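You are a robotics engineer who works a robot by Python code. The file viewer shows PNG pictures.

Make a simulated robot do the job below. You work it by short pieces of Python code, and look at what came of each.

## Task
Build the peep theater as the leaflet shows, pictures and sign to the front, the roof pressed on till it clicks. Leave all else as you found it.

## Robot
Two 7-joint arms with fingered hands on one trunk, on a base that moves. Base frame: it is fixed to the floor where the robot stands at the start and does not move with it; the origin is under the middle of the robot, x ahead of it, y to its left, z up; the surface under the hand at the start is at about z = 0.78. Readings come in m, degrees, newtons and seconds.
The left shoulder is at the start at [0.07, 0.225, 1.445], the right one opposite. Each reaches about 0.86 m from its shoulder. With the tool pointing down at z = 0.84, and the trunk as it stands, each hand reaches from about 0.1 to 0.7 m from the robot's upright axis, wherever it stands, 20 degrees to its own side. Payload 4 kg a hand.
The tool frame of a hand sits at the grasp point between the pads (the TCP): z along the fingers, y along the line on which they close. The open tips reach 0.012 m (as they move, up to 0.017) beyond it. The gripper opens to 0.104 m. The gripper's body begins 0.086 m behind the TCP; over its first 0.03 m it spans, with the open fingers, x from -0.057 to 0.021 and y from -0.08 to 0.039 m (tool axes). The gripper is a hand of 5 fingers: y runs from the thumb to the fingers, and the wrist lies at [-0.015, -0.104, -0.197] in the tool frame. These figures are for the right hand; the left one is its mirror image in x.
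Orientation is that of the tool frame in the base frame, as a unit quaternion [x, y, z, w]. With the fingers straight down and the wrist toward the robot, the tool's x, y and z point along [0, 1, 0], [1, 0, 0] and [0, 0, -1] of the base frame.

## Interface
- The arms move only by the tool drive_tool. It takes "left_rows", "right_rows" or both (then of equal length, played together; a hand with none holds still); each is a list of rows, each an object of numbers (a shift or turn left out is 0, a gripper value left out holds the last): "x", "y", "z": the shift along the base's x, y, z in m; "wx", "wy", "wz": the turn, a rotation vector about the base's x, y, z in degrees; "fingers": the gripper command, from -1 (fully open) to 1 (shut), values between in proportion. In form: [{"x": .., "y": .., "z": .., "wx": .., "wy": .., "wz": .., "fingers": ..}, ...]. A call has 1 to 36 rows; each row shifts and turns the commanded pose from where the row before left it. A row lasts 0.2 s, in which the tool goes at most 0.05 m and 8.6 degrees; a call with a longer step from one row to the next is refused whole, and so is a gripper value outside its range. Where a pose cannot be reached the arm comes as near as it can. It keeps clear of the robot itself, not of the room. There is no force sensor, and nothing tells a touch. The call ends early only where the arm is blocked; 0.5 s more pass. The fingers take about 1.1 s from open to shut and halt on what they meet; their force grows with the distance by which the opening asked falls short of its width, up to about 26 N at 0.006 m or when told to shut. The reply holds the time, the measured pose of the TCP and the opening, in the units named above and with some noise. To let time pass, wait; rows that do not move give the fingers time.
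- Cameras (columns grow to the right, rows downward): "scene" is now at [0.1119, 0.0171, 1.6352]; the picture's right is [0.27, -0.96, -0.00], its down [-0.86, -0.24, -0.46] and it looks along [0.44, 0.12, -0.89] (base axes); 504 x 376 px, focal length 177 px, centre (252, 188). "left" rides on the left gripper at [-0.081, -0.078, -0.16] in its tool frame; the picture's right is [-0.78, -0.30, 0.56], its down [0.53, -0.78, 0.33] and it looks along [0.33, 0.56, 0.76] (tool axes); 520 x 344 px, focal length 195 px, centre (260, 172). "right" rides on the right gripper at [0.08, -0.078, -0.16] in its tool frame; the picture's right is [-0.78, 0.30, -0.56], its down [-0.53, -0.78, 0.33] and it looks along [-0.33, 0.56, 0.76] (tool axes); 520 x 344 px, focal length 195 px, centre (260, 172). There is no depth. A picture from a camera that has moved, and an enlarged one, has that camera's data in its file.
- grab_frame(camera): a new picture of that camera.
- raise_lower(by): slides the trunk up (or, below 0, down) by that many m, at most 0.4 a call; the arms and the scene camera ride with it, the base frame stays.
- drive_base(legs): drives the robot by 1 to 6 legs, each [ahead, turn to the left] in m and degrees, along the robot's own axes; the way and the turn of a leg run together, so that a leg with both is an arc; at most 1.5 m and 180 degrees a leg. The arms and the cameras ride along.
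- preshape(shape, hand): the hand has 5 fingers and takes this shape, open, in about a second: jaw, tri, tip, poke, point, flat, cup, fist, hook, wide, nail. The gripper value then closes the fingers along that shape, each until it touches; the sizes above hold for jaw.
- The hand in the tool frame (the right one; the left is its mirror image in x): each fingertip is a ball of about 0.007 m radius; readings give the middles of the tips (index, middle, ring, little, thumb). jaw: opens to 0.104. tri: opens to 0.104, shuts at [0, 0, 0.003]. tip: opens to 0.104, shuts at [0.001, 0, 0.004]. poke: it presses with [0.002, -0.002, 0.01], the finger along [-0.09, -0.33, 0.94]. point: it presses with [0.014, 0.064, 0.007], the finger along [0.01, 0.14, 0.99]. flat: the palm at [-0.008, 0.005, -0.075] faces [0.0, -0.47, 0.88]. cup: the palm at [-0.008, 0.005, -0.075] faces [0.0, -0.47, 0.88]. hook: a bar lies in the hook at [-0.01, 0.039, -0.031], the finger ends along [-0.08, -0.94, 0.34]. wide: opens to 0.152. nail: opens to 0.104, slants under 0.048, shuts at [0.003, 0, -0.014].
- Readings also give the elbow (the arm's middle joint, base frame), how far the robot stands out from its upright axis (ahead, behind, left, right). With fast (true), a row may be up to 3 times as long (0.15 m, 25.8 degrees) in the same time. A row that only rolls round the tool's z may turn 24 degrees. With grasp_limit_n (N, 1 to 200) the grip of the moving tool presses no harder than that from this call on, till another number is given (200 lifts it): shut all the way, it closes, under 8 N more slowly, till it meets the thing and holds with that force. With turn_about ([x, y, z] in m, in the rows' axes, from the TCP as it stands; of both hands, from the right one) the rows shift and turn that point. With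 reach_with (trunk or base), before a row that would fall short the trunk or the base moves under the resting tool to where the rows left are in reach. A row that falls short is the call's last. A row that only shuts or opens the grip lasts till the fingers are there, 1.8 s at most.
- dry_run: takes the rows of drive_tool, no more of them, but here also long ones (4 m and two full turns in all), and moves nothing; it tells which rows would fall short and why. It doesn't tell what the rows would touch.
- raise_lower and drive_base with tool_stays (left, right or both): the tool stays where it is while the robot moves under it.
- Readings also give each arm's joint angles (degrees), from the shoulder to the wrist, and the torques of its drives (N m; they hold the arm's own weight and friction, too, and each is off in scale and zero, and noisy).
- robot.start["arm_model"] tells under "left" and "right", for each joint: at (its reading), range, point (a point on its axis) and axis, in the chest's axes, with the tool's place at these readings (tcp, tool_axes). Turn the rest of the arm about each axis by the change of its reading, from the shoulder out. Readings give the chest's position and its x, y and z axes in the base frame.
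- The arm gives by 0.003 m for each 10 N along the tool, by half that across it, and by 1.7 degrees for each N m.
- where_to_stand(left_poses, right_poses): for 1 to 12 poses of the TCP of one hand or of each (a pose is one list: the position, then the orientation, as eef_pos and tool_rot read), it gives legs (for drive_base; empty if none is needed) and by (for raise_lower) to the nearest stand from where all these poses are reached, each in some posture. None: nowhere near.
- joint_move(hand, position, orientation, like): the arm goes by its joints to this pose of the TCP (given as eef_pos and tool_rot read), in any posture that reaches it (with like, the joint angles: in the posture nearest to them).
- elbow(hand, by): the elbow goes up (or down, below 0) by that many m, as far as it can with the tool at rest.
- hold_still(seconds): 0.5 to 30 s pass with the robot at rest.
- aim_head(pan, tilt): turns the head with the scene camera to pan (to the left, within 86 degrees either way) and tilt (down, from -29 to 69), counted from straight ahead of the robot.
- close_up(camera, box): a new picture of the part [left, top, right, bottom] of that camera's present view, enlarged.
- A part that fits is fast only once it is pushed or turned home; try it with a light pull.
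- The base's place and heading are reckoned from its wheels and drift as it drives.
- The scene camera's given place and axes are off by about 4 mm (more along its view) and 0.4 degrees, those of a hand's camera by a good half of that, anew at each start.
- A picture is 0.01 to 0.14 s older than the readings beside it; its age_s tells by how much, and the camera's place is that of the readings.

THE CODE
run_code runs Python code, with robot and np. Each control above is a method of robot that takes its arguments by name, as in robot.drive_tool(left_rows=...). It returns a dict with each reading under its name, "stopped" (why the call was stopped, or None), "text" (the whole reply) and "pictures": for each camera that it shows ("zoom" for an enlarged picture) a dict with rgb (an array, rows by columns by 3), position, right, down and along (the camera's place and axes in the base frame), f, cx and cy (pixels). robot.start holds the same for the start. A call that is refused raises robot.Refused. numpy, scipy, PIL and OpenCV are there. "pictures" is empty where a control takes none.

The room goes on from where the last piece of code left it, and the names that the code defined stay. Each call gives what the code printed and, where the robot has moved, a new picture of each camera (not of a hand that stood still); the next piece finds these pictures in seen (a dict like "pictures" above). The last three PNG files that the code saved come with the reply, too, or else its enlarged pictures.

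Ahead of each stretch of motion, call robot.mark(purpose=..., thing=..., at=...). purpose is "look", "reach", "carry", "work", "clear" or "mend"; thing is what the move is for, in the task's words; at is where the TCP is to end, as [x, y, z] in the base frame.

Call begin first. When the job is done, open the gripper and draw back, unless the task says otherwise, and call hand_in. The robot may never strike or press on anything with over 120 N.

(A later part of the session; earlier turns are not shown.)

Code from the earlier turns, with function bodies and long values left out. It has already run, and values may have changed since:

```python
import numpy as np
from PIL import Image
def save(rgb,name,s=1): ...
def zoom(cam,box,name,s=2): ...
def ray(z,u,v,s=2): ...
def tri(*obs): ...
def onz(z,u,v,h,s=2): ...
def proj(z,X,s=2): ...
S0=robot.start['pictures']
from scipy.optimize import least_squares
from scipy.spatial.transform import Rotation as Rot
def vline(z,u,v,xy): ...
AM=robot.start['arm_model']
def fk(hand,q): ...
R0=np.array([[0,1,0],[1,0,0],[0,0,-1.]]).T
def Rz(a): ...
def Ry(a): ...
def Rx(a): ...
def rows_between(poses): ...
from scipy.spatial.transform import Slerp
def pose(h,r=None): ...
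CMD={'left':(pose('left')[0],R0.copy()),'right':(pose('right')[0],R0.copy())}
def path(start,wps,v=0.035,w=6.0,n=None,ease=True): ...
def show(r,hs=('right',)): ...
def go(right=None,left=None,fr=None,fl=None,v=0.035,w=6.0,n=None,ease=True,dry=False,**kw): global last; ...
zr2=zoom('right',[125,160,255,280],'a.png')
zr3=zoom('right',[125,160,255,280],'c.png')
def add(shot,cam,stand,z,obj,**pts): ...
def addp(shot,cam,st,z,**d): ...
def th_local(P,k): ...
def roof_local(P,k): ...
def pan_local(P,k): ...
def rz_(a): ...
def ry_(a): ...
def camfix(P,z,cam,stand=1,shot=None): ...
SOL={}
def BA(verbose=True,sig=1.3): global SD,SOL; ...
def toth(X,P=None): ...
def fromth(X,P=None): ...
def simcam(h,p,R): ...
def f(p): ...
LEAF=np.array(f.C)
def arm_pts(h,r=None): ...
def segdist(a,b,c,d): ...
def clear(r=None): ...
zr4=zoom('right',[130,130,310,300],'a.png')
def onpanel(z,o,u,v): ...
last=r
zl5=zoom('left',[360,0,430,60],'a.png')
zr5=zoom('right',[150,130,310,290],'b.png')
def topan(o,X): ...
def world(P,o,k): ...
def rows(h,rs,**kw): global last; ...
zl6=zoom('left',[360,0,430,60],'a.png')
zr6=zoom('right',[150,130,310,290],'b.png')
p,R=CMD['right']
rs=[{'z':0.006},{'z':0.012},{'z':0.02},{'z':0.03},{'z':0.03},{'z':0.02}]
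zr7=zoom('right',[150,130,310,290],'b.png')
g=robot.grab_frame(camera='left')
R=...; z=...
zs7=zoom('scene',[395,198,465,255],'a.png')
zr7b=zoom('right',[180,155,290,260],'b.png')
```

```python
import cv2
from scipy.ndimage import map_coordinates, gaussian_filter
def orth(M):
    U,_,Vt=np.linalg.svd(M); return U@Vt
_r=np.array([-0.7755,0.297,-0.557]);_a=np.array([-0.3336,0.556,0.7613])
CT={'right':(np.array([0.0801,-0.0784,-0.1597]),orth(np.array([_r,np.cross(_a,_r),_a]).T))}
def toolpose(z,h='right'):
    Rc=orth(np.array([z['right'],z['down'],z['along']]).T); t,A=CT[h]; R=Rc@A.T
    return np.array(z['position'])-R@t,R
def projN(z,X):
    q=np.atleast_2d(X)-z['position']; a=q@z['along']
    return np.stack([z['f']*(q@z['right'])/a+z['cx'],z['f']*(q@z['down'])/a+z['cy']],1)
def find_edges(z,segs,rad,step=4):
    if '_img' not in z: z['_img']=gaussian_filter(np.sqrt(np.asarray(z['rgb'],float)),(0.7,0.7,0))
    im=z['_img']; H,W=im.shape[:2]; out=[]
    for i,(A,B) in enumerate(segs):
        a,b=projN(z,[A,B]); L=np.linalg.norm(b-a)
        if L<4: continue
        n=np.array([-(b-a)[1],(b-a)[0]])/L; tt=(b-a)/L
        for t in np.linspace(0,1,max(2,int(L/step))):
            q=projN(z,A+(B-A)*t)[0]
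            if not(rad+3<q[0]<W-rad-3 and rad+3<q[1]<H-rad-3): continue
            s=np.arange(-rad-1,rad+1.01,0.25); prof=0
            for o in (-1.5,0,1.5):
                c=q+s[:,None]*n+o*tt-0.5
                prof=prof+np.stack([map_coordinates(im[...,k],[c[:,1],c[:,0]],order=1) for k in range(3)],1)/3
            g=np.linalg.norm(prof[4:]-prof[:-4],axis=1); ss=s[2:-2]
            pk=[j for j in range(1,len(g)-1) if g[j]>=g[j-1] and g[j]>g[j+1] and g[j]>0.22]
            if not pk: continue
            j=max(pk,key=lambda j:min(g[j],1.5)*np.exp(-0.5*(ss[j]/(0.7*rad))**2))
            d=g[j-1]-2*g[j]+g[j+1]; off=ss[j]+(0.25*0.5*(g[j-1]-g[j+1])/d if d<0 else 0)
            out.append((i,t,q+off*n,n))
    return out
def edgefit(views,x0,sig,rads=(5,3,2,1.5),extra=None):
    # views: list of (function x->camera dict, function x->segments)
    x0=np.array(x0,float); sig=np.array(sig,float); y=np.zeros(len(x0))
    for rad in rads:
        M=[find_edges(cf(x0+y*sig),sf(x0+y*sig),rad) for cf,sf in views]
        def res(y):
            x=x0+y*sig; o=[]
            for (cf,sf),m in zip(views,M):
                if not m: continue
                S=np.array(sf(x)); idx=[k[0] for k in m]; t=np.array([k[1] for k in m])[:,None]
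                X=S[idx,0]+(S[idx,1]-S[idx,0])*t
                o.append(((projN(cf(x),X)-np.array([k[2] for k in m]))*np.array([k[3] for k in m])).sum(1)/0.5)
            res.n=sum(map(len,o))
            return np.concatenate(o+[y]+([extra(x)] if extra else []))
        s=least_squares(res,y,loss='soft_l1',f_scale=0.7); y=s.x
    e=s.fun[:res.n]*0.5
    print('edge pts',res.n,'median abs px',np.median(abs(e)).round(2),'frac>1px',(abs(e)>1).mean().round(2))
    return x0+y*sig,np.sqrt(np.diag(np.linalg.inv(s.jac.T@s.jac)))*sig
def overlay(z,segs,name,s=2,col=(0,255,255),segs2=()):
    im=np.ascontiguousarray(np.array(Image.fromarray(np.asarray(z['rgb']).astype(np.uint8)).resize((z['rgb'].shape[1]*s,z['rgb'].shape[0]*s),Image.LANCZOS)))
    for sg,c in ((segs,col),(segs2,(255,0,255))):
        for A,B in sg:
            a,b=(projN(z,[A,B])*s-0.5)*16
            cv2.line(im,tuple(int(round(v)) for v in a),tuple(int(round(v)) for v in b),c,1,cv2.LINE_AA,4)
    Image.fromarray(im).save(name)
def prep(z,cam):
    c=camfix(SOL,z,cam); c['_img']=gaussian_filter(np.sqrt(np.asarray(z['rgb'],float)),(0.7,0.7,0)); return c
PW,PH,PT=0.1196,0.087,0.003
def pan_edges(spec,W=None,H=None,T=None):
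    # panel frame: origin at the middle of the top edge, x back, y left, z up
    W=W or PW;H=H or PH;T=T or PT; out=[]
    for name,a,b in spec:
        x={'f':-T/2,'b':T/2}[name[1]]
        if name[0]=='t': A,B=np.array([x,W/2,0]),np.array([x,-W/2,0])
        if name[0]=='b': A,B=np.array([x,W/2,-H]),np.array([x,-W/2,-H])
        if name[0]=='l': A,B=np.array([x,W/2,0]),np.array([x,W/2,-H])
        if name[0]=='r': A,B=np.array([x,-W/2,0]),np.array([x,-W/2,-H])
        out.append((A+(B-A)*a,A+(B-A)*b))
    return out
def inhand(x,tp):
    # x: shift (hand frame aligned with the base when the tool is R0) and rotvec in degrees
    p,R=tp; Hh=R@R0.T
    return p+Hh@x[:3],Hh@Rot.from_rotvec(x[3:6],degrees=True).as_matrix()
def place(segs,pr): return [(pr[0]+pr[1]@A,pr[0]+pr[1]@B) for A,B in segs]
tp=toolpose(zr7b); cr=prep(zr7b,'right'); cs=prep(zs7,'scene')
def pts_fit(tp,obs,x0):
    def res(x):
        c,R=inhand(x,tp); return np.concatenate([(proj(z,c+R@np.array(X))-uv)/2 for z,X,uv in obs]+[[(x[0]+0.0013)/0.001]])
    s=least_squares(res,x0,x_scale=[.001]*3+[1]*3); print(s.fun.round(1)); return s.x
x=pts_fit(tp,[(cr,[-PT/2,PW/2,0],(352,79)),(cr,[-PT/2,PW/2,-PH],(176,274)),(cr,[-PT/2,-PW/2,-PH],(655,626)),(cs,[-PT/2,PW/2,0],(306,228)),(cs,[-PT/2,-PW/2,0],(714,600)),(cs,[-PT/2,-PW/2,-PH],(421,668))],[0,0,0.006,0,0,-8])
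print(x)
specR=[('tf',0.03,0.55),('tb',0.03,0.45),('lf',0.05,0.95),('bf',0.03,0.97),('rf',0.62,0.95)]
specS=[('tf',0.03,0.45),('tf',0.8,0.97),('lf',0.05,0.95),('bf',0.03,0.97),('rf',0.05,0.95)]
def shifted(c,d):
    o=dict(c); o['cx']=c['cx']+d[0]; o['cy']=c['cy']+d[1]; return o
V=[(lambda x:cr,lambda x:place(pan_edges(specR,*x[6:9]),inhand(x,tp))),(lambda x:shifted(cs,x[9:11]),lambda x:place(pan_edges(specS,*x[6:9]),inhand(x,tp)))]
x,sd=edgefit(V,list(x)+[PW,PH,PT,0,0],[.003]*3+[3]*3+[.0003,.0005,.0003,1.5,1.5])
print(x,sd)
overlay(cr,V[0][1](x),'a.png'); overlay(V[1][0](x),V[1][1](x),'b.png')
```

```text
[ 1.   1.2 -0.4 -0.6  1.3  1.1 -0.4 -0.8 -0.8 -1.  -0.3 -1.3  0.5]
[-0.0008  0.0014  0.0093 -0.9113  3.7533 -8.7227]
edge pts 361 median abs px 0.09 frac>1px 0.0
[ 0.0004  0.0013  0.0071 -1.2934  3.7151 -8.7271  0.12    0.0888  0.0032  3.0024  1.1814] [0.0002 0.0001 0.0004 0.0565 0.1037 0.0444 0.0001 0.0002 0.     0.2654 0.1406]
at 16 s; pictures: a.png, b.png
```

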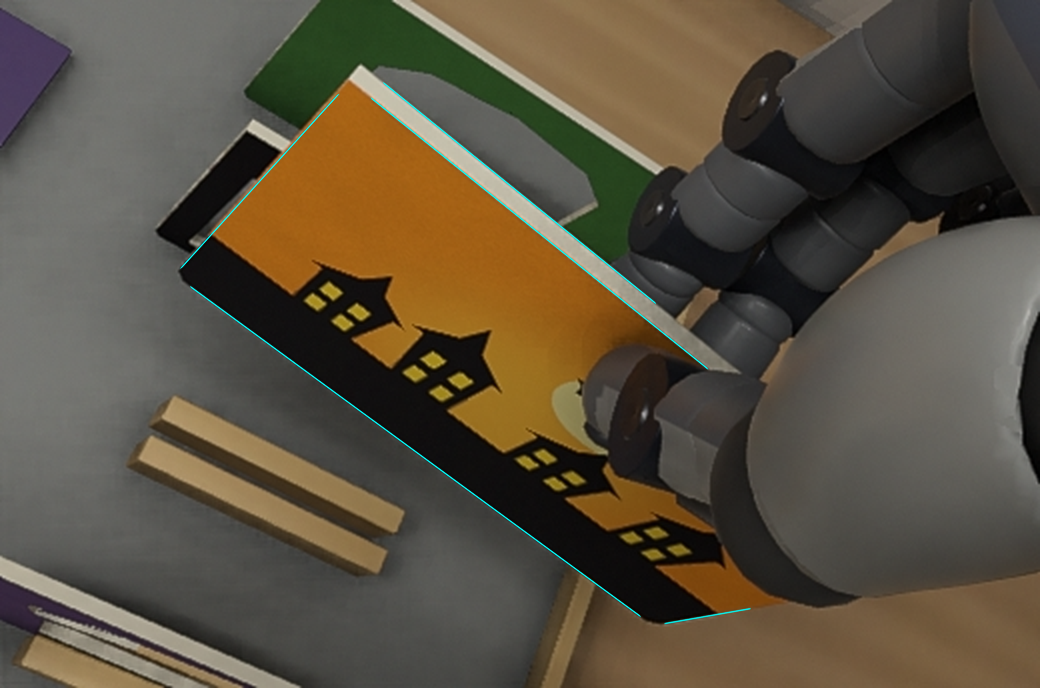

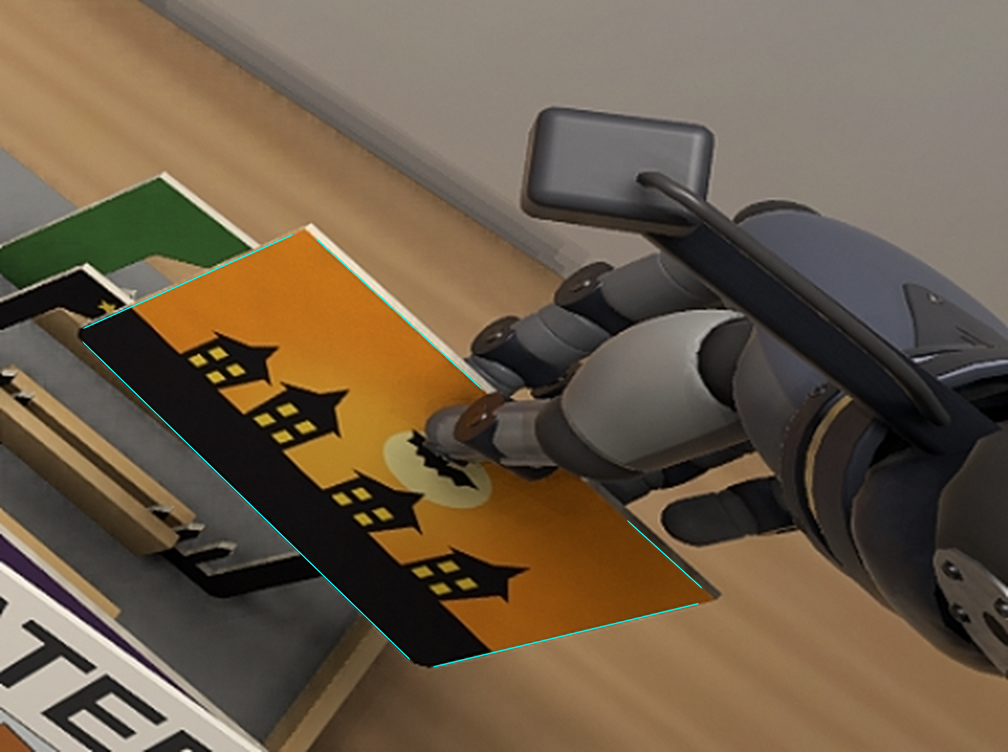

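```python
PW,PH,PT=0.120,0.0888,0.003
XH=x[:6].copy()
def tool_for(c,Rp,xh):
    Hh=Rp@Rot.from_rotvec(xh[3:6],degrees=True).as_matrix().T
    return np.array(c)-Hh@xh[:3],Hh@R0
SL=[0.036,0.012,-0.012,-0.036]
ph,Rh=tool_for(fromth([SL[0],0,0.09+PH+0.02]),rz_(SOL['tyaw']),XH); print(ph)
Rm=lambda a,b,t: Slerp([0,1],Rot.from_matrix([a,b]))(t).as_matrix()
Rc=CMD['right'][1]
kw=dict(right=[([0.63,-0.09,1.05],Rm(Rc,Rh,0.25)),([0.55,0.15,1.10],Rm(Rc,Rh,0.65)),(ph+[0,0,0.12],Rh)],v=0.04)
go(**kw,dry=True)
```

```text
[0.4335 0.3453 0.9866]
21 every row is in reach
right fingertips at the last pose, as now bent (base frame): [[0.439, 0.354, 1.104], [0.44, 0.337, 1.103], [0.442, 0.321, 1.107], [0.444, 0.305, 1.119], [0.427, 0.347, 1.105]]
at 16 s; pictures: scene
```

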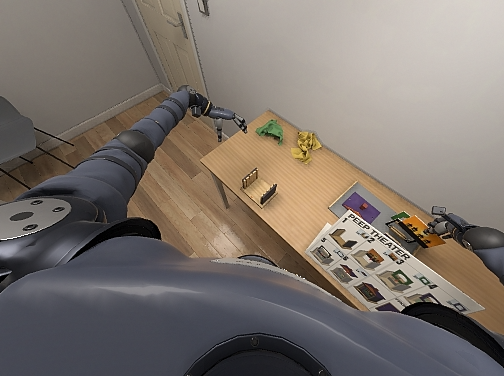

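```python
r=go(**kw)
zr8=zoom('right',[150,140,300,290],'a.png')
zl8=zoom('left',[300,140,470,260],'b.png')
zs8=zoom('scene',[230,162,290,212],'c.png')
```

```text
t 21.0 stopped None
right [0.4343 0.3475 1.1065] rot [ 1.22 -3.98  9.9 ] w 0.0001 elbow [0.3659, 0.0082, 1.2328] q [47.5, -5.5, -65.2, 80.9, -0.3, -100.7, 80.8]
   err mm [ 0.8  2.2 -0.1] deg [-0.09 -0.28  0.09] tau [14.63, -4.3, 4.12, 4.66, -0.84, 0.3, -0.02]
at 21 s; pictures: scene, right, a.png, b.png, c.png
```

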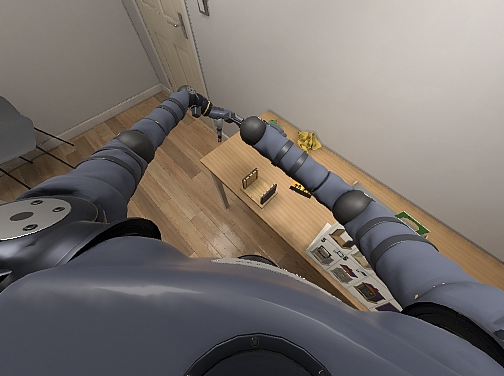

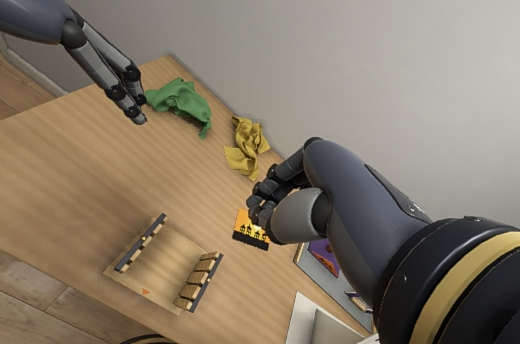

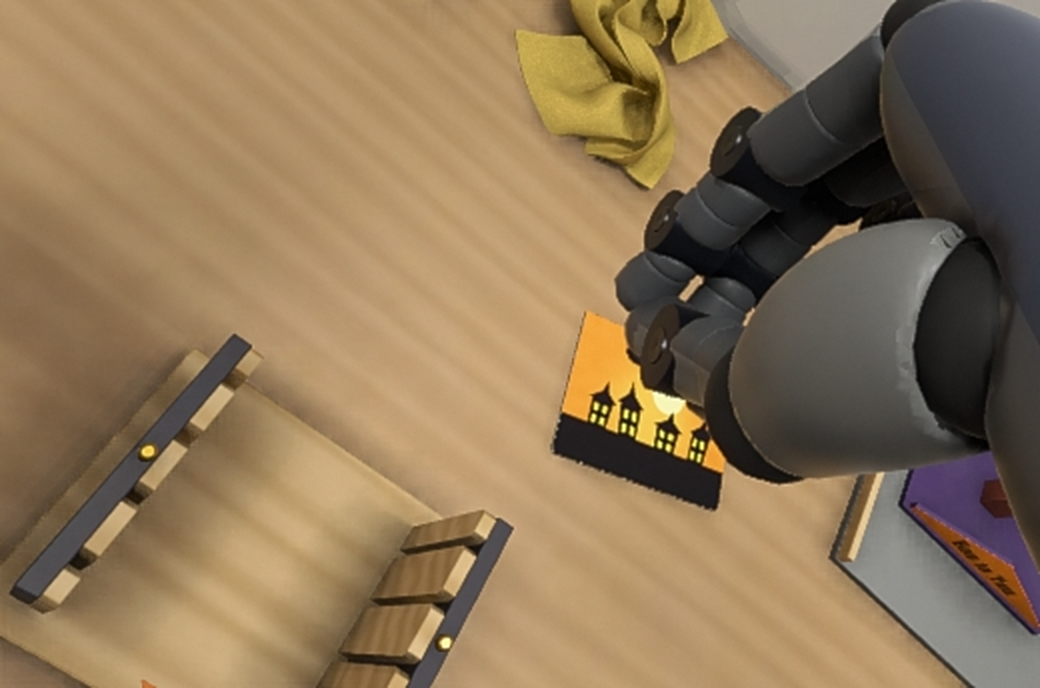

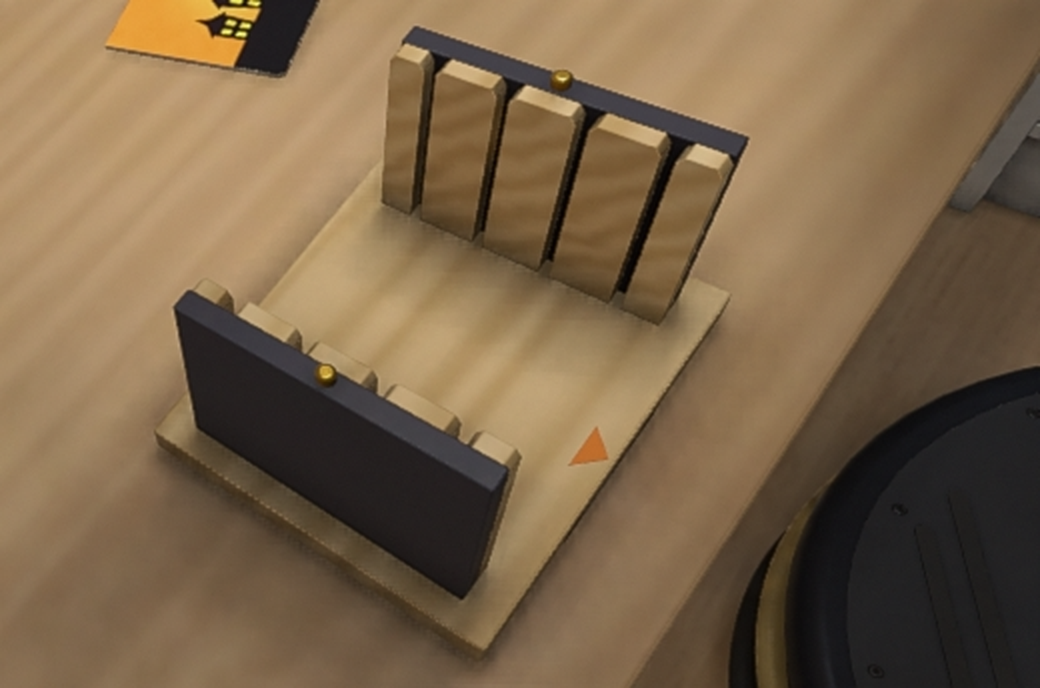

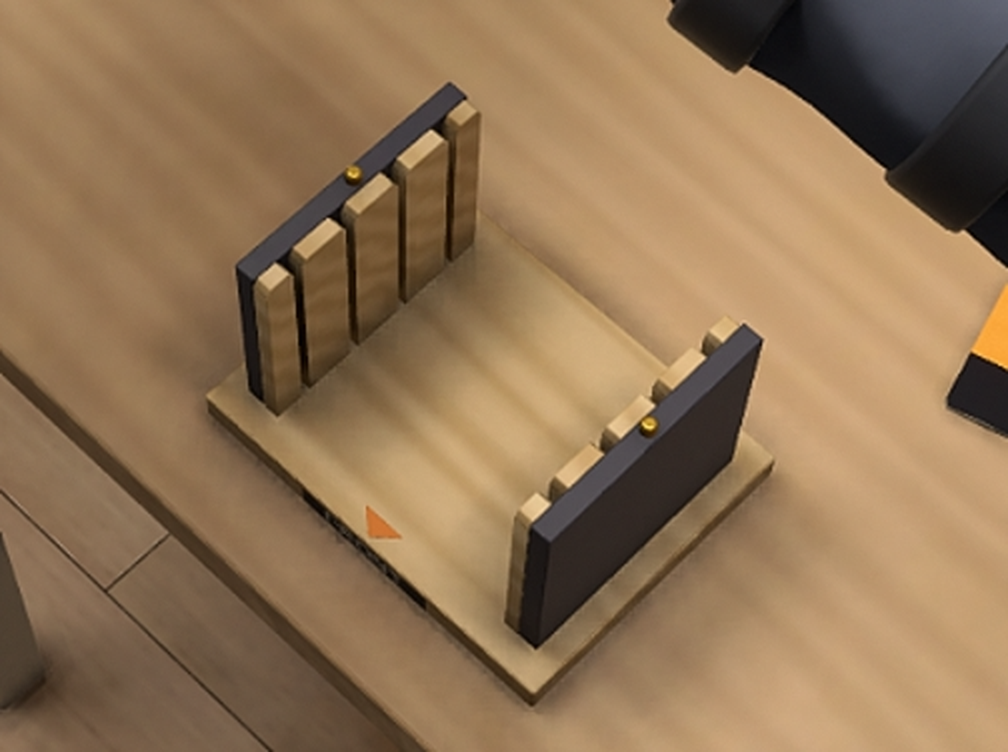

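```python
print(last['text'])
zs9=zoom('scene',[275,160,335,210],'a.png')
zl9=zoom('left',[295,95,385,165],'b.png')
zr9=zoom('right',[215,185,302,260],'c.png')
```

```text
time: 21.0
left_eef_pos: [0.4091, 0.5311, 1.05]
left_tool_rot: [0.844, 0.508, -0.089, 0.147]
left_gripper_width: 0.1035
left_shape: jaw
left_fingertips: [[-0.0064, 0.0582, 0.0029], [0.0112, 0.0588, 0.0044], [0.0282, 0.0596, 0.0002], [0.043, 0.0576, -0.0192], [-0.0006, -0.0588, 0.0019]]
left_joint angles: [52.5, 31.5, -45.1, 40.7, 103.1, -72.7, -65.0]
left_joint torques: [17.11, 4.05, 4.33, 3.05, 0.95, 0.07, 0.01]
left_elbow: [0.0703, 0.4886, 1.2838]
right_eef_pos: [0.4343, 0.3475, 1.1065]
right_tool_rot: [0.643, 0.765, 0.032, 0.017]
right_gripper_width: 0.0001
right_shape: jaw
right_fingertips: [[0.0049, 0.0053, 0.0025], [-0.0111, 0.0026, 0.0027], [-0.0271, 0.0015, -0.0002], [-0.0431, 0.0065, -0.0126], [-0.0003, -0.0034, 0.0005]]
right_joint angles: [47.5, -5.5, -65.2, 80.9, -0.3, -100.7, 80.8]
right_joint torques: [14.63, -4.3, 4.12, 4.66, -0.84, 0.3, -0.02]
right_elbow: [0.3659, 0.0082, 1.2328]
right joints allow a turn about the tool's z of: [20.0, -170.0]
trunk travel left (down, up): [-0.94, 0.0]
robot x, y, heading: [-0.0048, -0.0034, 30.4]
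stands out: [0.7, 0.27, 0.464, 0.308]
chest position: [0.0006, -0.0002, 1.4453]
chest axes: [[0.8628, 0.5056, -0.0001], [-0.5056, 0.8628, -0.0001], [0.0, 0.0002, 1.0]]
head pan, tilt: [15.7, 62.8]
at 21 s; pictures: a.png, b.png, c.png
```

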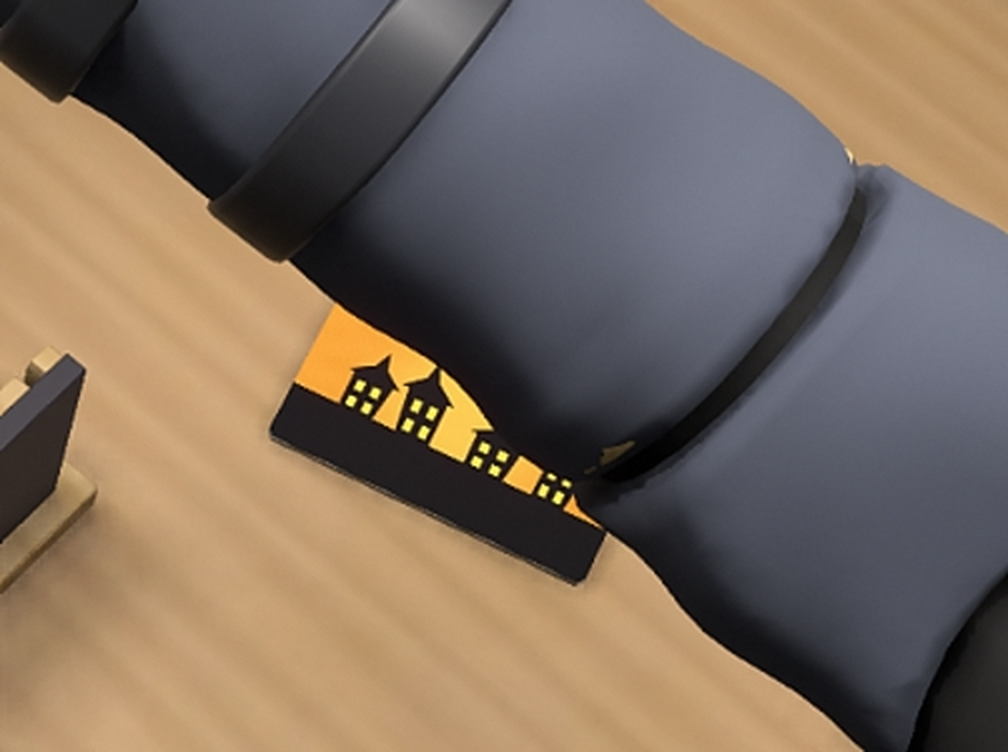

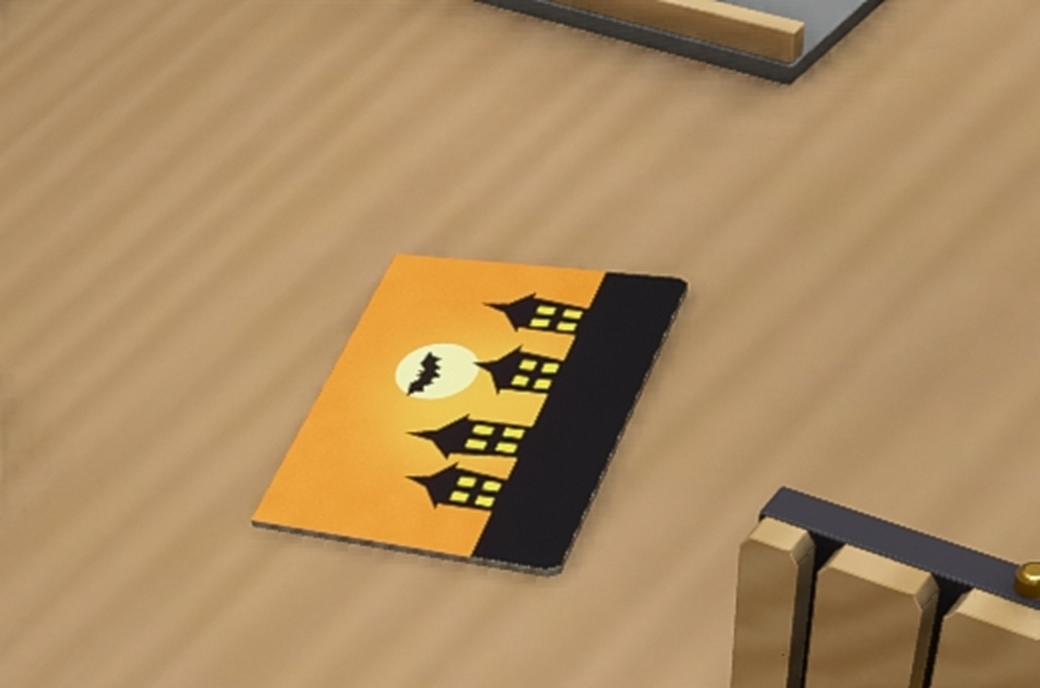

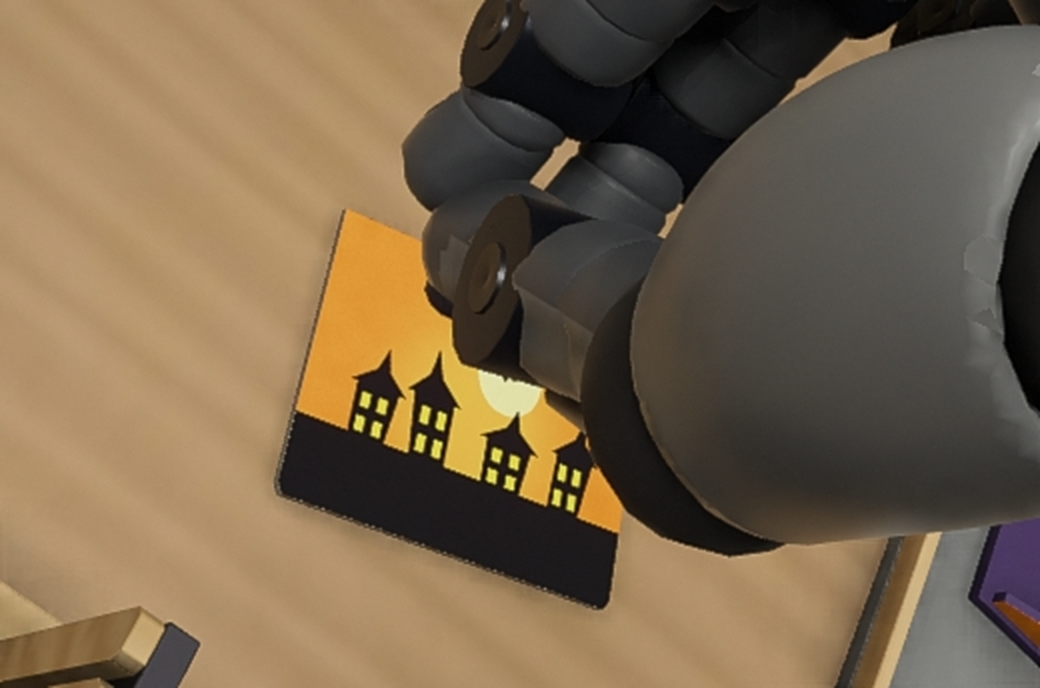

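```python
cl9=prep(zl9,'left'); cr9=prep(zr9,'right'); cs9=prep(zs9,'scene')
print('TL',*tri((cl9,252,520),(cr9,345,209)),'BR',*tri((cl9,689,279),(cr9,605,610),(cs9,579,583)),'BL',*tri((cl9,558,569),(cr9,275,492),(cs9,269,434)))
def flatpose(x): # x,y,z of top-edge middle (mid thickness), azimuth of the picture's up
    return np.array(x[:3]), rz_(x[3])@ry_(90)
TLp=tri((cl9,252,520),(cr9,345,209))[0]; TRp=onz(cl9,395,254,TLp[2]); print(TLp,TRp)
az=np.degrees(np.arctan2(*(TLp-TRp)[[1,0]]))-90
sp=[('tf',.03,.97),('lf',.03,.95),('rf',.03,.95),('bf',.05,.95)]
V=[(lambda x:cl9,lambda x:place(pan_edges(sp),flatpose(x))),(lambda x:cr9,lambda x:place(pan_edges([('lf',.03,.95),('bf',.05,.95),('tf',.02,.2),('rf',.75,.95)]),flatpose(x)))]
FP,sd=edgefit(V,list((TLp+TRp)/2-[0,0,.0015])+[az],[.003,.003,.003,2]); print(FP,sd)
ZTAB=FP[2]-0.0015
c=camfix(SOL,zl8,'left'); print('table edge',[onz(c,u,v,ZTAB) for u,v in [(640,682),(800,430),(1035,56)]])
c=camfix(SOL,zs8,'scene'); print('table edge',[onz(c,u,v,ZTAB) for u,v in [(0,348),(440,750)]])
# in-hand comparison
for z,x0 in ((zr6,[0,0,.006,0,0,0]),(zr7,XH)):
    tp=toolpose(z); c=prep(z,'right')
    xx,sd=edgefit([(lambda x:c,lambda x:place(pan_edges([('tf',0.03,0.55),('tb',0.03,0.45),('lf',0.05,0.95),('bf',0.03,0.2),('bf',0.85,0.97),('rf',0.75,0.95)]),inhand(x,tp)))],x0,[.003]*3+[3]*3); print(xx,sd)
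zs10=zoom('scene',[250,170,340,280],'a.png')
zl10=zoom('left',[400,60,520,220],'b.png')
```

```text
TL [0.6086 0.2678 0.7845] [1.4, 1.4] BR [0.5575 0.1281 0.7837] [1.3, 1.4, 0.2] BL [0.5251 0.2414 0.7825] [1.3, 1.7, 0.5]
[0.6086 0.2678 0.7845] [0.6442 0.1529 0.7845]
edge pts 179 median abs px 0.21 frac>1px 0.02
[ 0.6274  0.2103  0.7826 16.1623] [0.0001 0.0001 0.0002 0.0686]
table edge [array([0.2991, 0.3993, 0.7811]), array([0.3018, 0.294 , 0.7811]), array([0.3072, 0.106 , 0.7811])]
table edge [array([0.2977, 0.4961, 0.7811]), array([0.3043, 0.2753, 0.7811])]
edge pts 97 median abs px 0.17 frac>1px 0.02
[-0.0014  0.001   0.0077  0.0757 -0.3753 -1.247 ] [0.0004 0.0001 0.0009 0.1363 0.1249 0.094 ]
edge pts 98 median abs px 0.28 frac>1px 0.04
[ 0.0007  0.0019  0.0068 -1.7687  3.7824 -8.971 ] [0.0005 0.0002 0.0008 0.1564 0.1542 0.1147]
at 21 s; pictures: a.png, b.png
```

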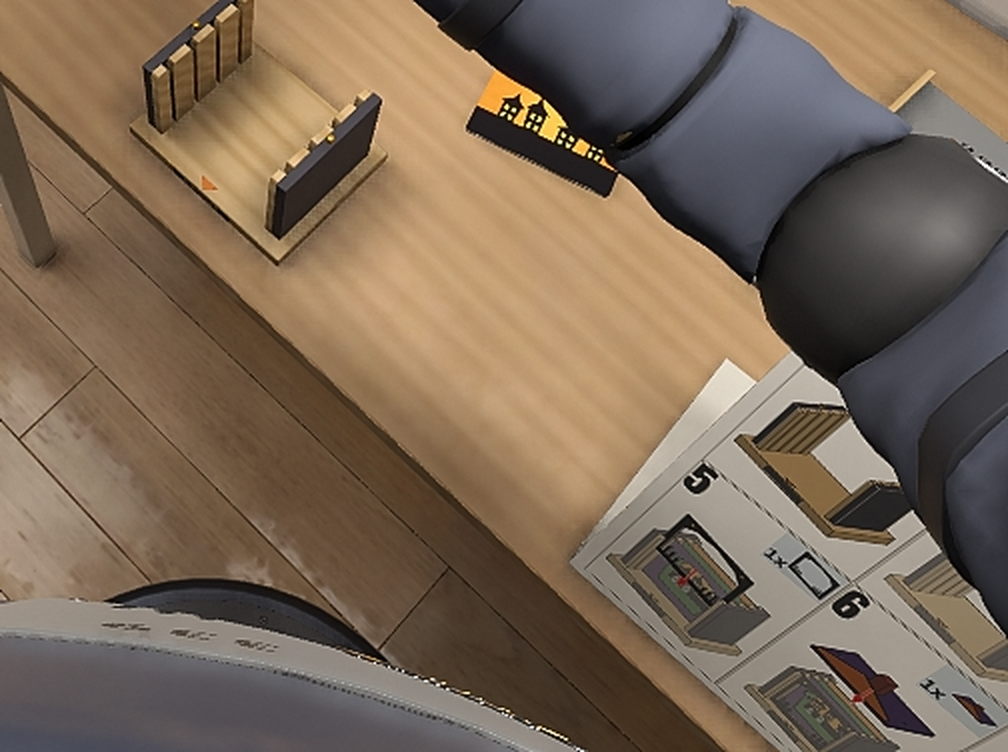

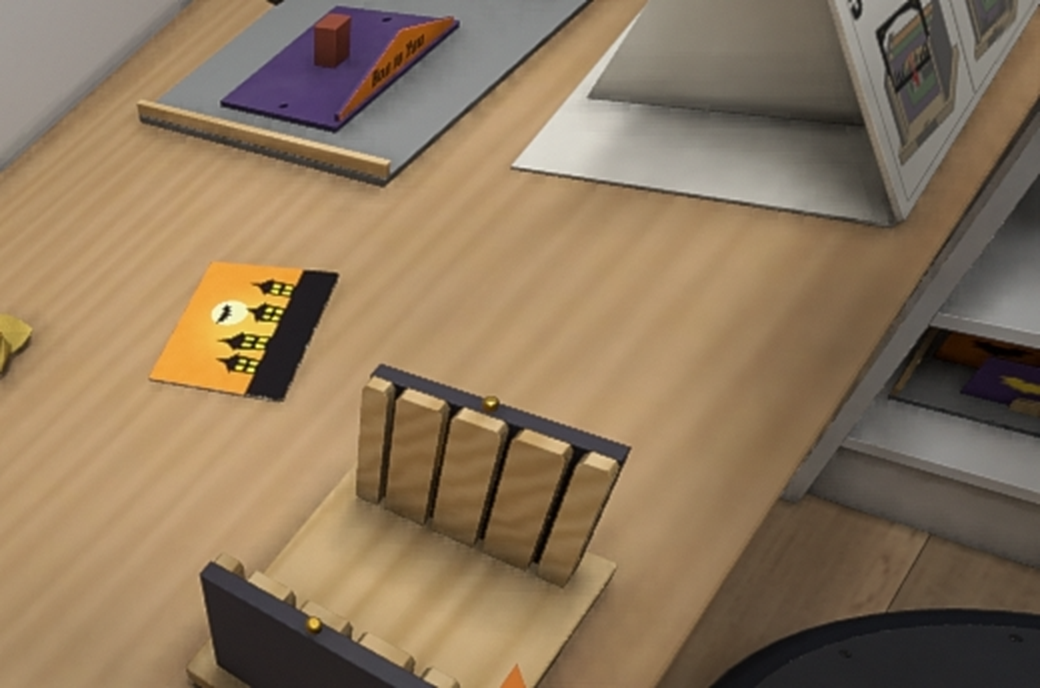

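```python
def thumbup(al,pitch=0):
    z=np.array([1,0,0.]);y=np.array([0,0,-1.]); return Rz(al)@Ry(pitch)@np.array([np.cross(y,z),y,z]).T
def q(R): return Rot.from_matrix(R).as_quat().tolist()
def ik(hand,p,R,q0,chest_z=1.445,wreg=0.02):
    A=rz_(30.4); c=np.array([0.0006,-0.0003,chest_z]); pl=A.T@(np.array(p)-c); Rl=A.T@R
    rg=np.array(AM[hand]['range'])
    def res(qq):
        P_,R_,_=fk(hand,qq); return np.concatenate([(P_-pl)*1000,Rot.from_matrix(R_@Rl.T).as_rotvec(degrees=True)*3,(qq-q0)*wreg])
    s=least_squares(res,np.clip(q0,rg[:,0]+2.1,rg[:,1]-2.1),bounds=(rg[:,0]+2,rg[:,1]-2))
    pts=fk(hand,s.x)[2]
    return s.x,float(np.linalg.norm(s.fun[:6])),A@pts[3]+c,A@pts[5]+c
for h in ('right','left'):
  for al in (-25,0,25):
    print(h,al,robot.where_to_stand(**{h+'_poses':[[0.29,0.125,0.785]+q(thumbup(al))]})['text'].replace('\n',' '))
    rng=np.random.default_rng(0); seen_=[]
    for k in range(8):
        q0=np.array([20,20,-30,90,0,0,0.])+rng.normal(0,1,7)*[20,10,20,10,80,50,80]
        x_,e,E,W=ik(h,[0.29,0.125,0.785],thumbup(al),q0,1.325)
        if e<1: print('    ',x_.round(),E.round(2),W.round(2))
```

```text
right -25 legs: [[0.0, -90.0], [-0.075, 0.0], [0.0, 90.0]] by: -0.2
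     [ -7. -21. -43.  57. 109.  90. 118.] [ 0.09 -0.06  1.02] [0.12 0.22 0.89]
     [  21.  -10.  -95.   57.   -9. -110.  -38.] [ 0.23 -0.03  1.02] [0.12 0.22 0.89]
     [ -7. -21. -43.  57. 109.  90. 118.] [ 0.09 -0.06  1.02] [0.12 0.22 0.89]
     [   7.  -12.  -71.   57.  -39. -104.  -52.] [ 0.17 -0.06  1.01] [0.12 0.22 0.89]
     [   8.  -12.  -73.   57.  -36. -105.  -51.] [ 0.18 -0.06  1.01] [0.12 0.22 0.89]
     [ -7. -21. -43.  57. 109.  90. 118.] [ 0.09 -0.06  1.02] [0.12 0.22 0.89]
     [  1. -15. -59.  57. 127.  99. 122.] [ 0.13 -0.06  1.01] [0.12 0.22 0.89]
     [  37.  -16. -122.   57.   28. -107.  -21.] [0.27 0.02 1.07] [0.12 0.22 0.89]
right 0 legs: [] by: -0.2
     [-27. -21. -29.  74.  84.  57. 101.] [ 0.   -0.11  1.05] [0.09 0.14 0.89]
     [  23.   -0. -109.   74.  -15. -106.  -47.] [ 0.27 -0.08  1.02] [0.09 0.14 0.89]
     [-27. -21. -29.  74.  84.  57. 101.] [ 0.   -0.11  1.05] [0.09 0.14 0.89]
     [  1.   1. -77.  74. -48. -93. -67.] [ 0.18 -0.14  1.  ] [0.09 0.14 0.89]
     [ -3.  -0. -71.  74. -54. -90. -70.] [ 0.16 -0.15  1.  ] [0.09 0.14 0.89]
     [-27. -21. -29.  74.  84.  57. 101.] [ 0.   -0.11  1.05] [0.09 0.14 0.89]
     [ -1.  -0. -73.  74. 128.  91. 111.] [ 0.16 -0.14  1.  ] [0.09 0.14 0.89]
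     [  41.  -12. -136.   74.   20. -105.  -24.] [0.31 0.01 1.07] [0.09 0.14 0.89]
right 25 legs: [] by: -0.1
     [-40. -21. -17.  87.  72.  21.  90.] [-0.04 -0.14  1.08] [0.1  0.06 0.89]
     [  29.    9. -121.   87.  -23.  -96.  -54.] [ 0.32 -0.12  1.03] [0.1  0.06 0.89]
     [-34.  -9. -31.  87.  91.  35.  85.] [ 0.   -0.19  1.05] [0.1  0.06 0.89]
     [ -2.  15. -79.  87. -55. -75. -79.] [ 0.2  -0.22  1.  ] [0.1  0.06 0.89]
     [ -7.  13. -72.  87. -59. -71. -82.] [ 0.17 -0.23  1.  ] [0.1  0.06 0.89]
     [-37. -14. -24.  87.  84.  29.  86.] [-0.02 -0.17  1.06] [0.1  0.06 0.89]
     [  2.  15. -84.  87. 129.  78. 103.] [ 0.22 -0.21  1.  ] [0.1  0.06 0.89]
     [  44.   -5. -145.   87.    3. -100.  -32.] [ 0.34 -0.01  1.08] [0.1  0.06 0.89]
left -25 legs: [] by: -0.1
     [-16.  19. -44.  94.  25. -18. 152.] [-0.17  0.27  1.02] [0.1  0.19 0.89]
     [  50.   16. -142.   94.  -43.  -52.  -62.] [0.11 0.42 1.11] [0.1  0.19 0.89]
     [-31.  -8. -12.  94.  47. -39.  97.] [-0.16  0.11  1.03] [0.1  0.19 0.89]
     [  10.   31.  -83.   94.  -37.  -22. -117.] [-0.09  0.39  1.04] [0.1  0.19 0.89]
     [ -20.   15.  -38.   94. -146.   21.  -43.] [-0.17  0.24  1.02] [0.1  0.19 0.89]
     [-27.   4. -23.  94.  45. -30. 112.] [-0.17  0.17  1.02] [0.1  0.19 0.89]
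     [  31.   29. -112.   94.  133.   35.   94.] [0.   0.43 1.07] [0.1  0.19 0.89]
     [  8.  31. -81.  94. 145.  21.  60.] [-0.09  0.39  1.04] [0.1  0.19 0.89]
left 0 legs: [] by: -0.1
     [-35.  -9. -22.  92.   4. -11. 150.] [-0.17  0.09  1.05] [0.09 0.11 0.89]
     [  39.   11. -132.   92.  -31.  -73.  -64.] [0.09 0.37 1.06] [0.09 0.11 0.89]
     [-24.   8. -44.  92. 129.  22.  48.] [-0.18  0.2   1.02] [0.09 0.11 0.89]
     [  2.  22. -81.  92. -52. -46. -98.] [-0.1   0.32  1.01] [0.09 0.11 0.89]
     [  7.  22. -88.  92. -50. -50. -94.] [-0.07  0.34  1.01] [0.09 0.11 0.89]
     [-39. -21. -10.  92.  44. -17.  97.] [-0.15  0.03  1.07] [0.09 0.11 0.89]
     [ 14.  22. -98.  92. 133.  56.  92.] [-0.04  0.36  1.02] [0.09 0.11 0.89]
     [-23.  10. -46.  92. 127.  24.  52.] [-0.17  0.21  1.02] [0.09 0.11 0.89]
left 25 legs: [] by: -0.2
     [-37. -21. -23.  82.  73.  20.  85.] [-0.14  0.04  1.07] [0.12 0.03 0.89]
     [  30.    2. -123.   82.  -23.  -90.  -59.] [0.08 0.3  1.03] [0.12 0.03 0.89]
     [-32. -12. -35.  82.  89.  31.  80.] [-0.15  0.08  1.04] [0.12 0.03 0.89]
     [  1.   9. -84.  82. -54. -70. -84.] [-0.06  0.26  1.  ] [0.12 0.03 0.89]
     [ -3.   8. -78.  82. -57. -67. -86.] [-0.08  0.25  1.  ] [0.12 0.03 0.89]
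     [-33. -14. -31.  82.  85.  28.  81.] [-0.14  0.07  1.05] [0.12 0.03 0.89]
     [  4.   9. -87.  82. 129.  73.  98.] [-0.05  0.27  1.  ] [0.12 0.03 0.89]
     [-36. -18. -26.  82.  78.  23.  82.] [-0.14  0.05  1.06] [0.12 0.03 0.89]
at 21 s; pictures: scene
```

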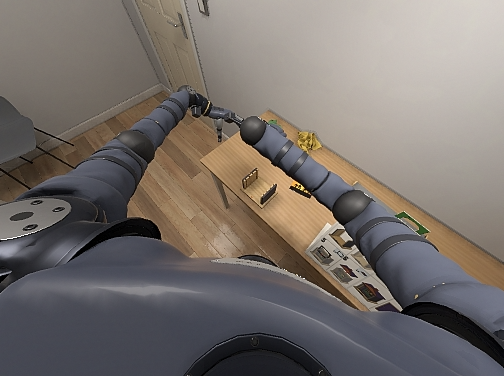

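```python
ZTAB=0.7822
PC=np.array(FP[:2])-PH/2*np.array([np.cos(np.radians(FP[3])),np.sin(np.radians(FP[3]))]); AZ0=FP[3]; print(PC,AZ0)
def edge_x(y): return 0.3072-0.027*(y-0.106)
OFFY=-72
def press_pose(c,az,z):
    u=np.array([np.cos(np.radians(az)),np.sin(np.radians(az))]); p=np.array(c)-0.010*u
    return (np.array([p[0],p[1],z]),Rz(az+OFFY)@R0)
ZP=ZTAB+0.003+0.0105-0.003
SLIDE=[(PC,AZ0),((0.53,0.175),55),((0.46,0.168),95),((0.39,0.162),140),((0.345,0.155),178),((edge_x(0.15)+0.011,0.15),191)]
W=[press_pose(c,a,ZP) for c,a in SLIDE]
DZ=0.2
up=lambda w,d:(w[0]+[0,0,d],w[1])
Wd=[up(W[0],DZ+0.05)]+[up(w,DZ) for w in W]
print(robot.dry_run(right_rows=rows_between([CMD['right']]+Wd))['text'])
qq=np.array(last['right_joint angles'])
def leafdist(A,B):
    t=np.linspace(0,1,40); G=np.array([LEAF[0]+(LEAF[1]-LEAF[0])*a+(LEAF[3]-LEAF[0])*b for a in np.linspace(0,1,60) for b in t])
    X=A+(B-A)*t[:,None]; return np.sqrt(((X[:,None]-G[None])**2).sum(-1).min())
SH=lambda cz: np.array([0.0006,-0.0003,cz])+rz_(30.4)@[0.07,-0.225,0]
for p,R in path(W[0],W[1:],n=12,ease=False):
    qq,e,E,Wr=ik('right',p,R,qq,1.445-DZ)
    cam=p+R@CT['right'][0]
    print(p.round(3),qq.round(),round(e,1),'E',E.round(2),'leaf: fore',leafdist(E,Wr).round(3),'upper',leafdist(SH(1.445-DZ),E).round(3),'cam',leafdist(cam,cam).round(3))
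```

```text
[0.5848 0.1979] 16.162254716270187
every row is in reach
right fingertips at the last pose, as now bent (base frame): [[0.321, 0.156, 0.99], [0.336, 0.162, 0.99], [0.35, 0.169, 0.993], [0.362, 0.18, 1.005], [0.33, 0.152, 0.992]]
[0.575 0.195 0.793] [  46.   -3.  -47.   48.   -1. -105.  119.] 0.0 E [ 0.37 -0.01  1.03] leaf: fore 0.074 upper 0.079 cam 0.353
[0.557 0.182 0.793] [  40.    5.  -52.   67.   -1. -106.  110.] 0.0 E [ 0.37 -0.06  1.  ] leaf: fore 0.048 upper 0.065 cam 0.328
[0.538 0.171 0.793] [  37.   12.  -57.   80.    0. -103.  102.] 0.0 E [ 0.38 -0.1   0.99] leaf: fore 0.039 upper 0.058 cam 0.301
[0.517 0.165 0.793] [ 35.  18. -61.  90.   2. -98.  95.] 0.0 E [ 0.38 -0.14  0.99] leaf: fore 0.039 upper 0.054 cam 0.276
[0.494 0.161 0.793] [ 33.  24. -65.  98.   3. -92.  88.] 0.0 E [ 0.39 -0.17  0.99] leaf: fore 0.045 upper 0.053 cam 0.252
[0.47  0.159 0.793] [ 33.  29. -68. 105.   5. -84.  80.] 0.0 E [ 0.39 -0.2   1.  ] leaf: fore 0.052 upper 0.052 cam 0.231
[0.448 0.157 0.793] [ 34.  33. -72. 109.   7. -76.  72.] 0.0 E [ 0.4  -0.22  1.01] leaf: fore 0.053 upper 0.053 cam 0.211
[0.427 0.156 0.793] [ 35.  37. -75. 112.  11. -66.  62.] 0.0 E [ 0.41 -0.24  1.02] leaf: fore 0.053 upper 0.053 cam 0.193
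[0.407 0.156 0.793] [ 38.  40. -79. 113.  17. -57.  51.] 0.0 E [ 0.42 -0.25  1.04] leaf: fore 0.052 upper 0.052 cam 0.176
[0.389 0.155 0.793] [ 43.  42. -84. 113.  26. -48.  38.] 0.0 E [ 0.43 -0.25  1.06] leaf: fore 0.049 upper 0.049 cam 0.159
[0.375 0.155 0.793] [ 49.  43. -91. 111.  38. -40.  22.] 0.0 E [ 0.45 -0.24  1.08] leaf: fore 0.042 upper 0.047 cam 0.141
[0.357 0.155 0.793] [ 56.  42. -98. 110.  53. -35.   3.] 0.0 E [ 0.46 -0.23  1.1 ] leaf: fore 0.036 upper 0.053 cam 0.126
[0.327 0.152 0.793] [  60.   39. -102.  109.   66.  -34.  -16.] 0.0 E [ 0.47 -0.21  1.11] leaf: fore 0.039 upper 0.059 cam 0.122
at 21 s; pictures: scene
```

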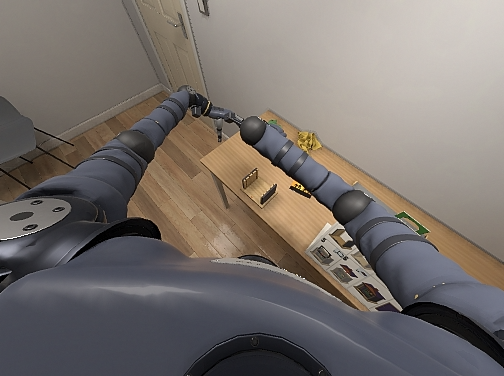

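```python
DZ=0.17
def span_pose(c,az,z): return (np.array([c[0],c[1],z]),Rz(az)@Ry(-0.9)@R0)
ZP=ZTAB+0.0100-0.002
AL=-5.; YE=0.145
SLIDE=[(PC,AZ0),((0.535,0.165),-25),((0.47,0.148),-70),((0.40,0.145),-120),((0.35,YE),-163),((edge_x(YE)+0.0115,YE),AL-180)]
W=[span_pose(c,a,ZP) for c,a in SLIDE]
RW=(np.array([0.52,-0.08,1.13]),Rz(50)@R0)
TU=(np.array([edge_x(YE)-0.019,YE+0.003,ZTAB+0.0015]),thumbup(AL))
pivot=lambda a:(np.array([edge_x(YE)+0.056-0.075*np.cos(np.radians(a)),YE,ZTAB+0.075*np.sin(np.radians(a))]),thumbup(AL,a))
seq=[up(W[0],0.05)]+W+[up(W[-1],0.03),(TU[0]+[-0.04,0,0.02],thumbup(AL,45)),(TU[0]+[-0.04,0,0],TU[1]),TU,pivot(45),pivot(90),(np.array([0.39,0.17,0.90]),Rz(-95)@R0),(np.array([0.42,0.22,0.99]),Rz(-30)@R0),(np.array([0.433,0.346,0.98]),R0),(np.array([0.433,0.346,0.865]),R0)]
r=robot.dry_run(left_rows=rows_between([CMD['left']]+[up(w,DZ) for w in seq[:12]]),right_rows=rows_between([CMD['right']]+[up(RW,DZ)]*12)); print(r['text'])
qq=np.array(last['left_joint angles']); prev=up(CMD['left'],-DZ)
for w in seq:
    for p,R in path(prev,[w],n=3,ease=False)[1:]: qq,e,E,Wr=ik('left',p,R,qq,1.445-DZ)
    prev=w; cam=p+R@[-0.081,-0.078,-0.16]
    print(p.round(3),qq.round(),round(e,1),'E',E.round(2),'W',Wr.round(2),'cam',cam.round(3),'leaf',leafdist(E,Wr).round(2),leafdist(cam,cam).round(2))
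```

```text
every row is in reach
left fingertips at the last pose, as now bent (base frame): [[0.27, 0.154, 0.962], [0.268, 0.138, 0.961], [0.264, 0.121, 0.963], [0.251, 0.107, 0.978], [0.351, 0.141, 1.046]]
right fingertips at the last pose, as now bent (base frame): [[0.52, -0.071, 1.298], [0.531, -0.083, 1.298], [0.543, -0.094, 1.301], [0.558, -0.101, 1.313], [0.52, -0.081, 1.3]]
[0.585 0.198 0.84 ] [ 44. -10. -58.  56.   6. -61.  44.] 0.0 E [0.18 0.29 1.05] W [0.48 0.18 1.04] cam [0.53  0.098 0.999] leaf 0.19 0.13
[0.585 0.198 0.79 ] [ 43. -12. -59.  45.   4. -52.  46.] 0.0 E [0.19 0.27 1.05] W [0.48 0.18 0.99] cam [0.53  0.098 0.949] leaf 0.2 0.15
[0.535 0.165 0.79 ] [ 44.  -0. -67.  60.  42. -45.  -3.] 0.0 E [0.16 0.33 1.04] W [0.44 0.22 0.99] cam [0.428 0.126 0.949] leaf 0.24 0.14
[0.47  0.148 0.79 ] [ 45.   2. -66.  58.  75. -59. -62.] 0.0 E [0.16 0.35 1.05] W [0.45 0.25 0.99] cam [0.366 0.196 0.949] leaf 0.27 0.22
[0.4   0.145 0.79 ] [  49.   -3.  -73.   51.   84.  -85. -104.] 0.0 E [0.18 0.33 1.06] W [0.47 0.23 0.99] cam [0.37  0.255 0.949] leaf 0.25 0.27
[0.35  0.145 0.79 ] [  52.   -7.  -84.   53.   81. -101. -131.] 0.0 E [0.2  0.31 1.07] W [0.46 0.16 0.99] cam [0.403 0.246 0.949] leaf 0.18 0.26
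[0.318 0.145 0.79 ] [  52.   -6.  -92.   62.   78. -106. -141.] 0.0 E [0.2  0.31 1.07] W [0.42 0.12 0.99] cam [0.405 0.219 0.949] leaf 0.13 0.23
[0.318 0.145 0.82 ] [  54.   -4.  -90.   68.   80. -109. -138.] 0.0 E [0.2  0.32 1.08] W [0.42 0.12 1.02] cam [0.405 0.219 0.979] leaf 0.14 0.23
[0.247 0.148 0.804] [  43.   23. -102.  119.   30.  -85. -112.] 0.0 E [0.07 0.43 1.04] W [0.18 0.14 1.02] cam [0.196 0.234 0.972] leaf 0.28 0.32
[0.247 0.148 0.784] [  28.   31. -116.  108.  -44.  -64.  -84.] 0.0 E [-0.02  0.43  1.01] W [0.05 0.15 0.89] cam [0.095 0.243 0.862] leaf 0.34 0.35
[0.287 0.148 0.784] [  31.   28. -113.  105.  -38.  -62.  -85.] 0.0 E [0.01 0.42 1.01] W [0.09 0.15 0.89] cam [0.135 0.243 0.862] leaf 0.3 0.33
[0.309 0.145 0.835] [  52.   17.  -99.  114.   41.  -85. -114.] 0.0 E [0.12 0.42 1.07] W [0.24 0.14 1.05] cam [0.258 0.231 1.004] leaf 0.25 0.3
[0.362 0.145 0.857] [  58.   -9.  -86.   60.   81. -112. -142.] 0.0 E [0.22 0.31 1.11] W [0.46 0.12 1.05] cam [0.447 0.219 1.017] leaf 0.13 0.23
[0.39 0.17 0.9 ] [ 47.  12. -61.  84.  81. -85. -67.] 0.0 E [0.13 0.4  1.06] W [0.41 0.27 1.1 ] cam [0.316 0.255 1.06 ] leaf 0.3 0.3
[0.42 0.22 0.99] [ 42.  18. -48. 109.  47. -82.   2.] 0.0 E [0.09 0.42 1.05] W [0.34 0.29 1.19] cam [0.312 0.189 1.15 ] leaf 0.36 0.28
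[0.433 0.346 0.98 ] [ 39.  25. -40. 106.  36. -82.  17.] 0.0 E [0.06 0.44 1.05] W [0.33 0.36 1.18] cam [0.355 0.265 1.14 ] leaf 0.42 0.31
[0.433 0.346 0.865] [ 30.  24. -44.  96.  29. -65.  14.] 0.0 E [0.03 0.42 1.02] W [0.33 0.36 1.06] cam [0.355 0.265 1.025] leaf 0.4 0.29
at 21 s; pictures: scene
```

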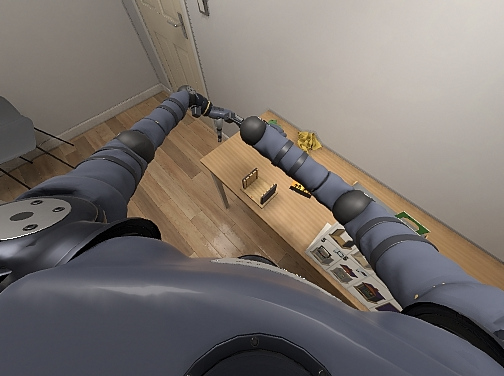

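```python
robot.mark(purpose='mend',thing='orange picture panel',at=[float(PC[0]),float(PC[1]),0.79])
w0=up(W[0],DZ+0.045)
kw=dict(right=[([0.50,0.15,1.125],Rz(25)@R0),RW],left=[([0.50,0.38,1.05],Rm(CMD['left'][1],w0[1],0.5)),w0],v=0.04,fl=-0.92)
go(**kw,dry=True)
r=go(**kw,grasp_limit_n=4)
print(r['right_fingertips'],r['left_fingertips']); clear()
```

```text
14 every row is in reach
left fingertips at the last pose, as now bent (base frame): [[0.641, 0.208, 1.003], [0.637, 0.225, 1.002], [0.634, 0.242, 1.006], [0.626, 0.255, 1.025], [0.527, 0.182, 1.002]]
right fingertips at the last pose, as now bent (base frame): [[0.52, -0.071, 1.128], [0.531, -0.083, 1.128], [0.543, -0.094, 1.131], [0.557, -0.101, 1.143], [0.519, -0.081, 1.13]]
t 24.3 stopped None
right [ 0.5213 -0.0776  1.1305] rot [-0.08 -0.08 50.23] w 0.0001 elbow [0.3577, -0.4315, 1.4408] q [22.7, 91.0, -48.2, 128.5, 52.7, -36.5, 34.5]
   err mm [1.3 2.4 0.5] deg [-0.04 -0.11  0.23] tau [6.87, 9.34, 5.82, 0.95, -0.24, 0.56, -0.02]
left [0.584  0.1991 1.0046] rot [-0.16 -0.81 16.26] w 0.0965 elbow [0.2017, 0.318, 1.2511] q [53.0, -5.8, -75.3, 55.6, 19.2, -58.1, 55.7]
   err mm [-0.8  1.2 -0.6] deg [-0.3   0.04  0.1 ] tau [15.62, -4.25, 4.52, 3.82, -0.54, 0.58, -0.01]
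[[0.006, 0.005, 0.0034], [-0.0096, 0.0023, 0.0039], [-0.0271, 0.0029, 0.0008], [-0.0431, 0.0065, -0.0126], [-0.0002, -0.0049, 0.0017]] [[-0.006, 0.0567, 0.0031], [0.0108, 0.058, 0.0039], [0.0274, 0.0576, 0.0], [0.0428, 0.0556, -0.0184], [-0.0001, -0.058, 0.0019]]
forearm axis to leaflet edge 0.2804 wrist [ 0.466  -0.1689  1.3281] elbow [ 0.3543 -0.4359  1.4408]
at 24 s; pictures: scene, right, left
```

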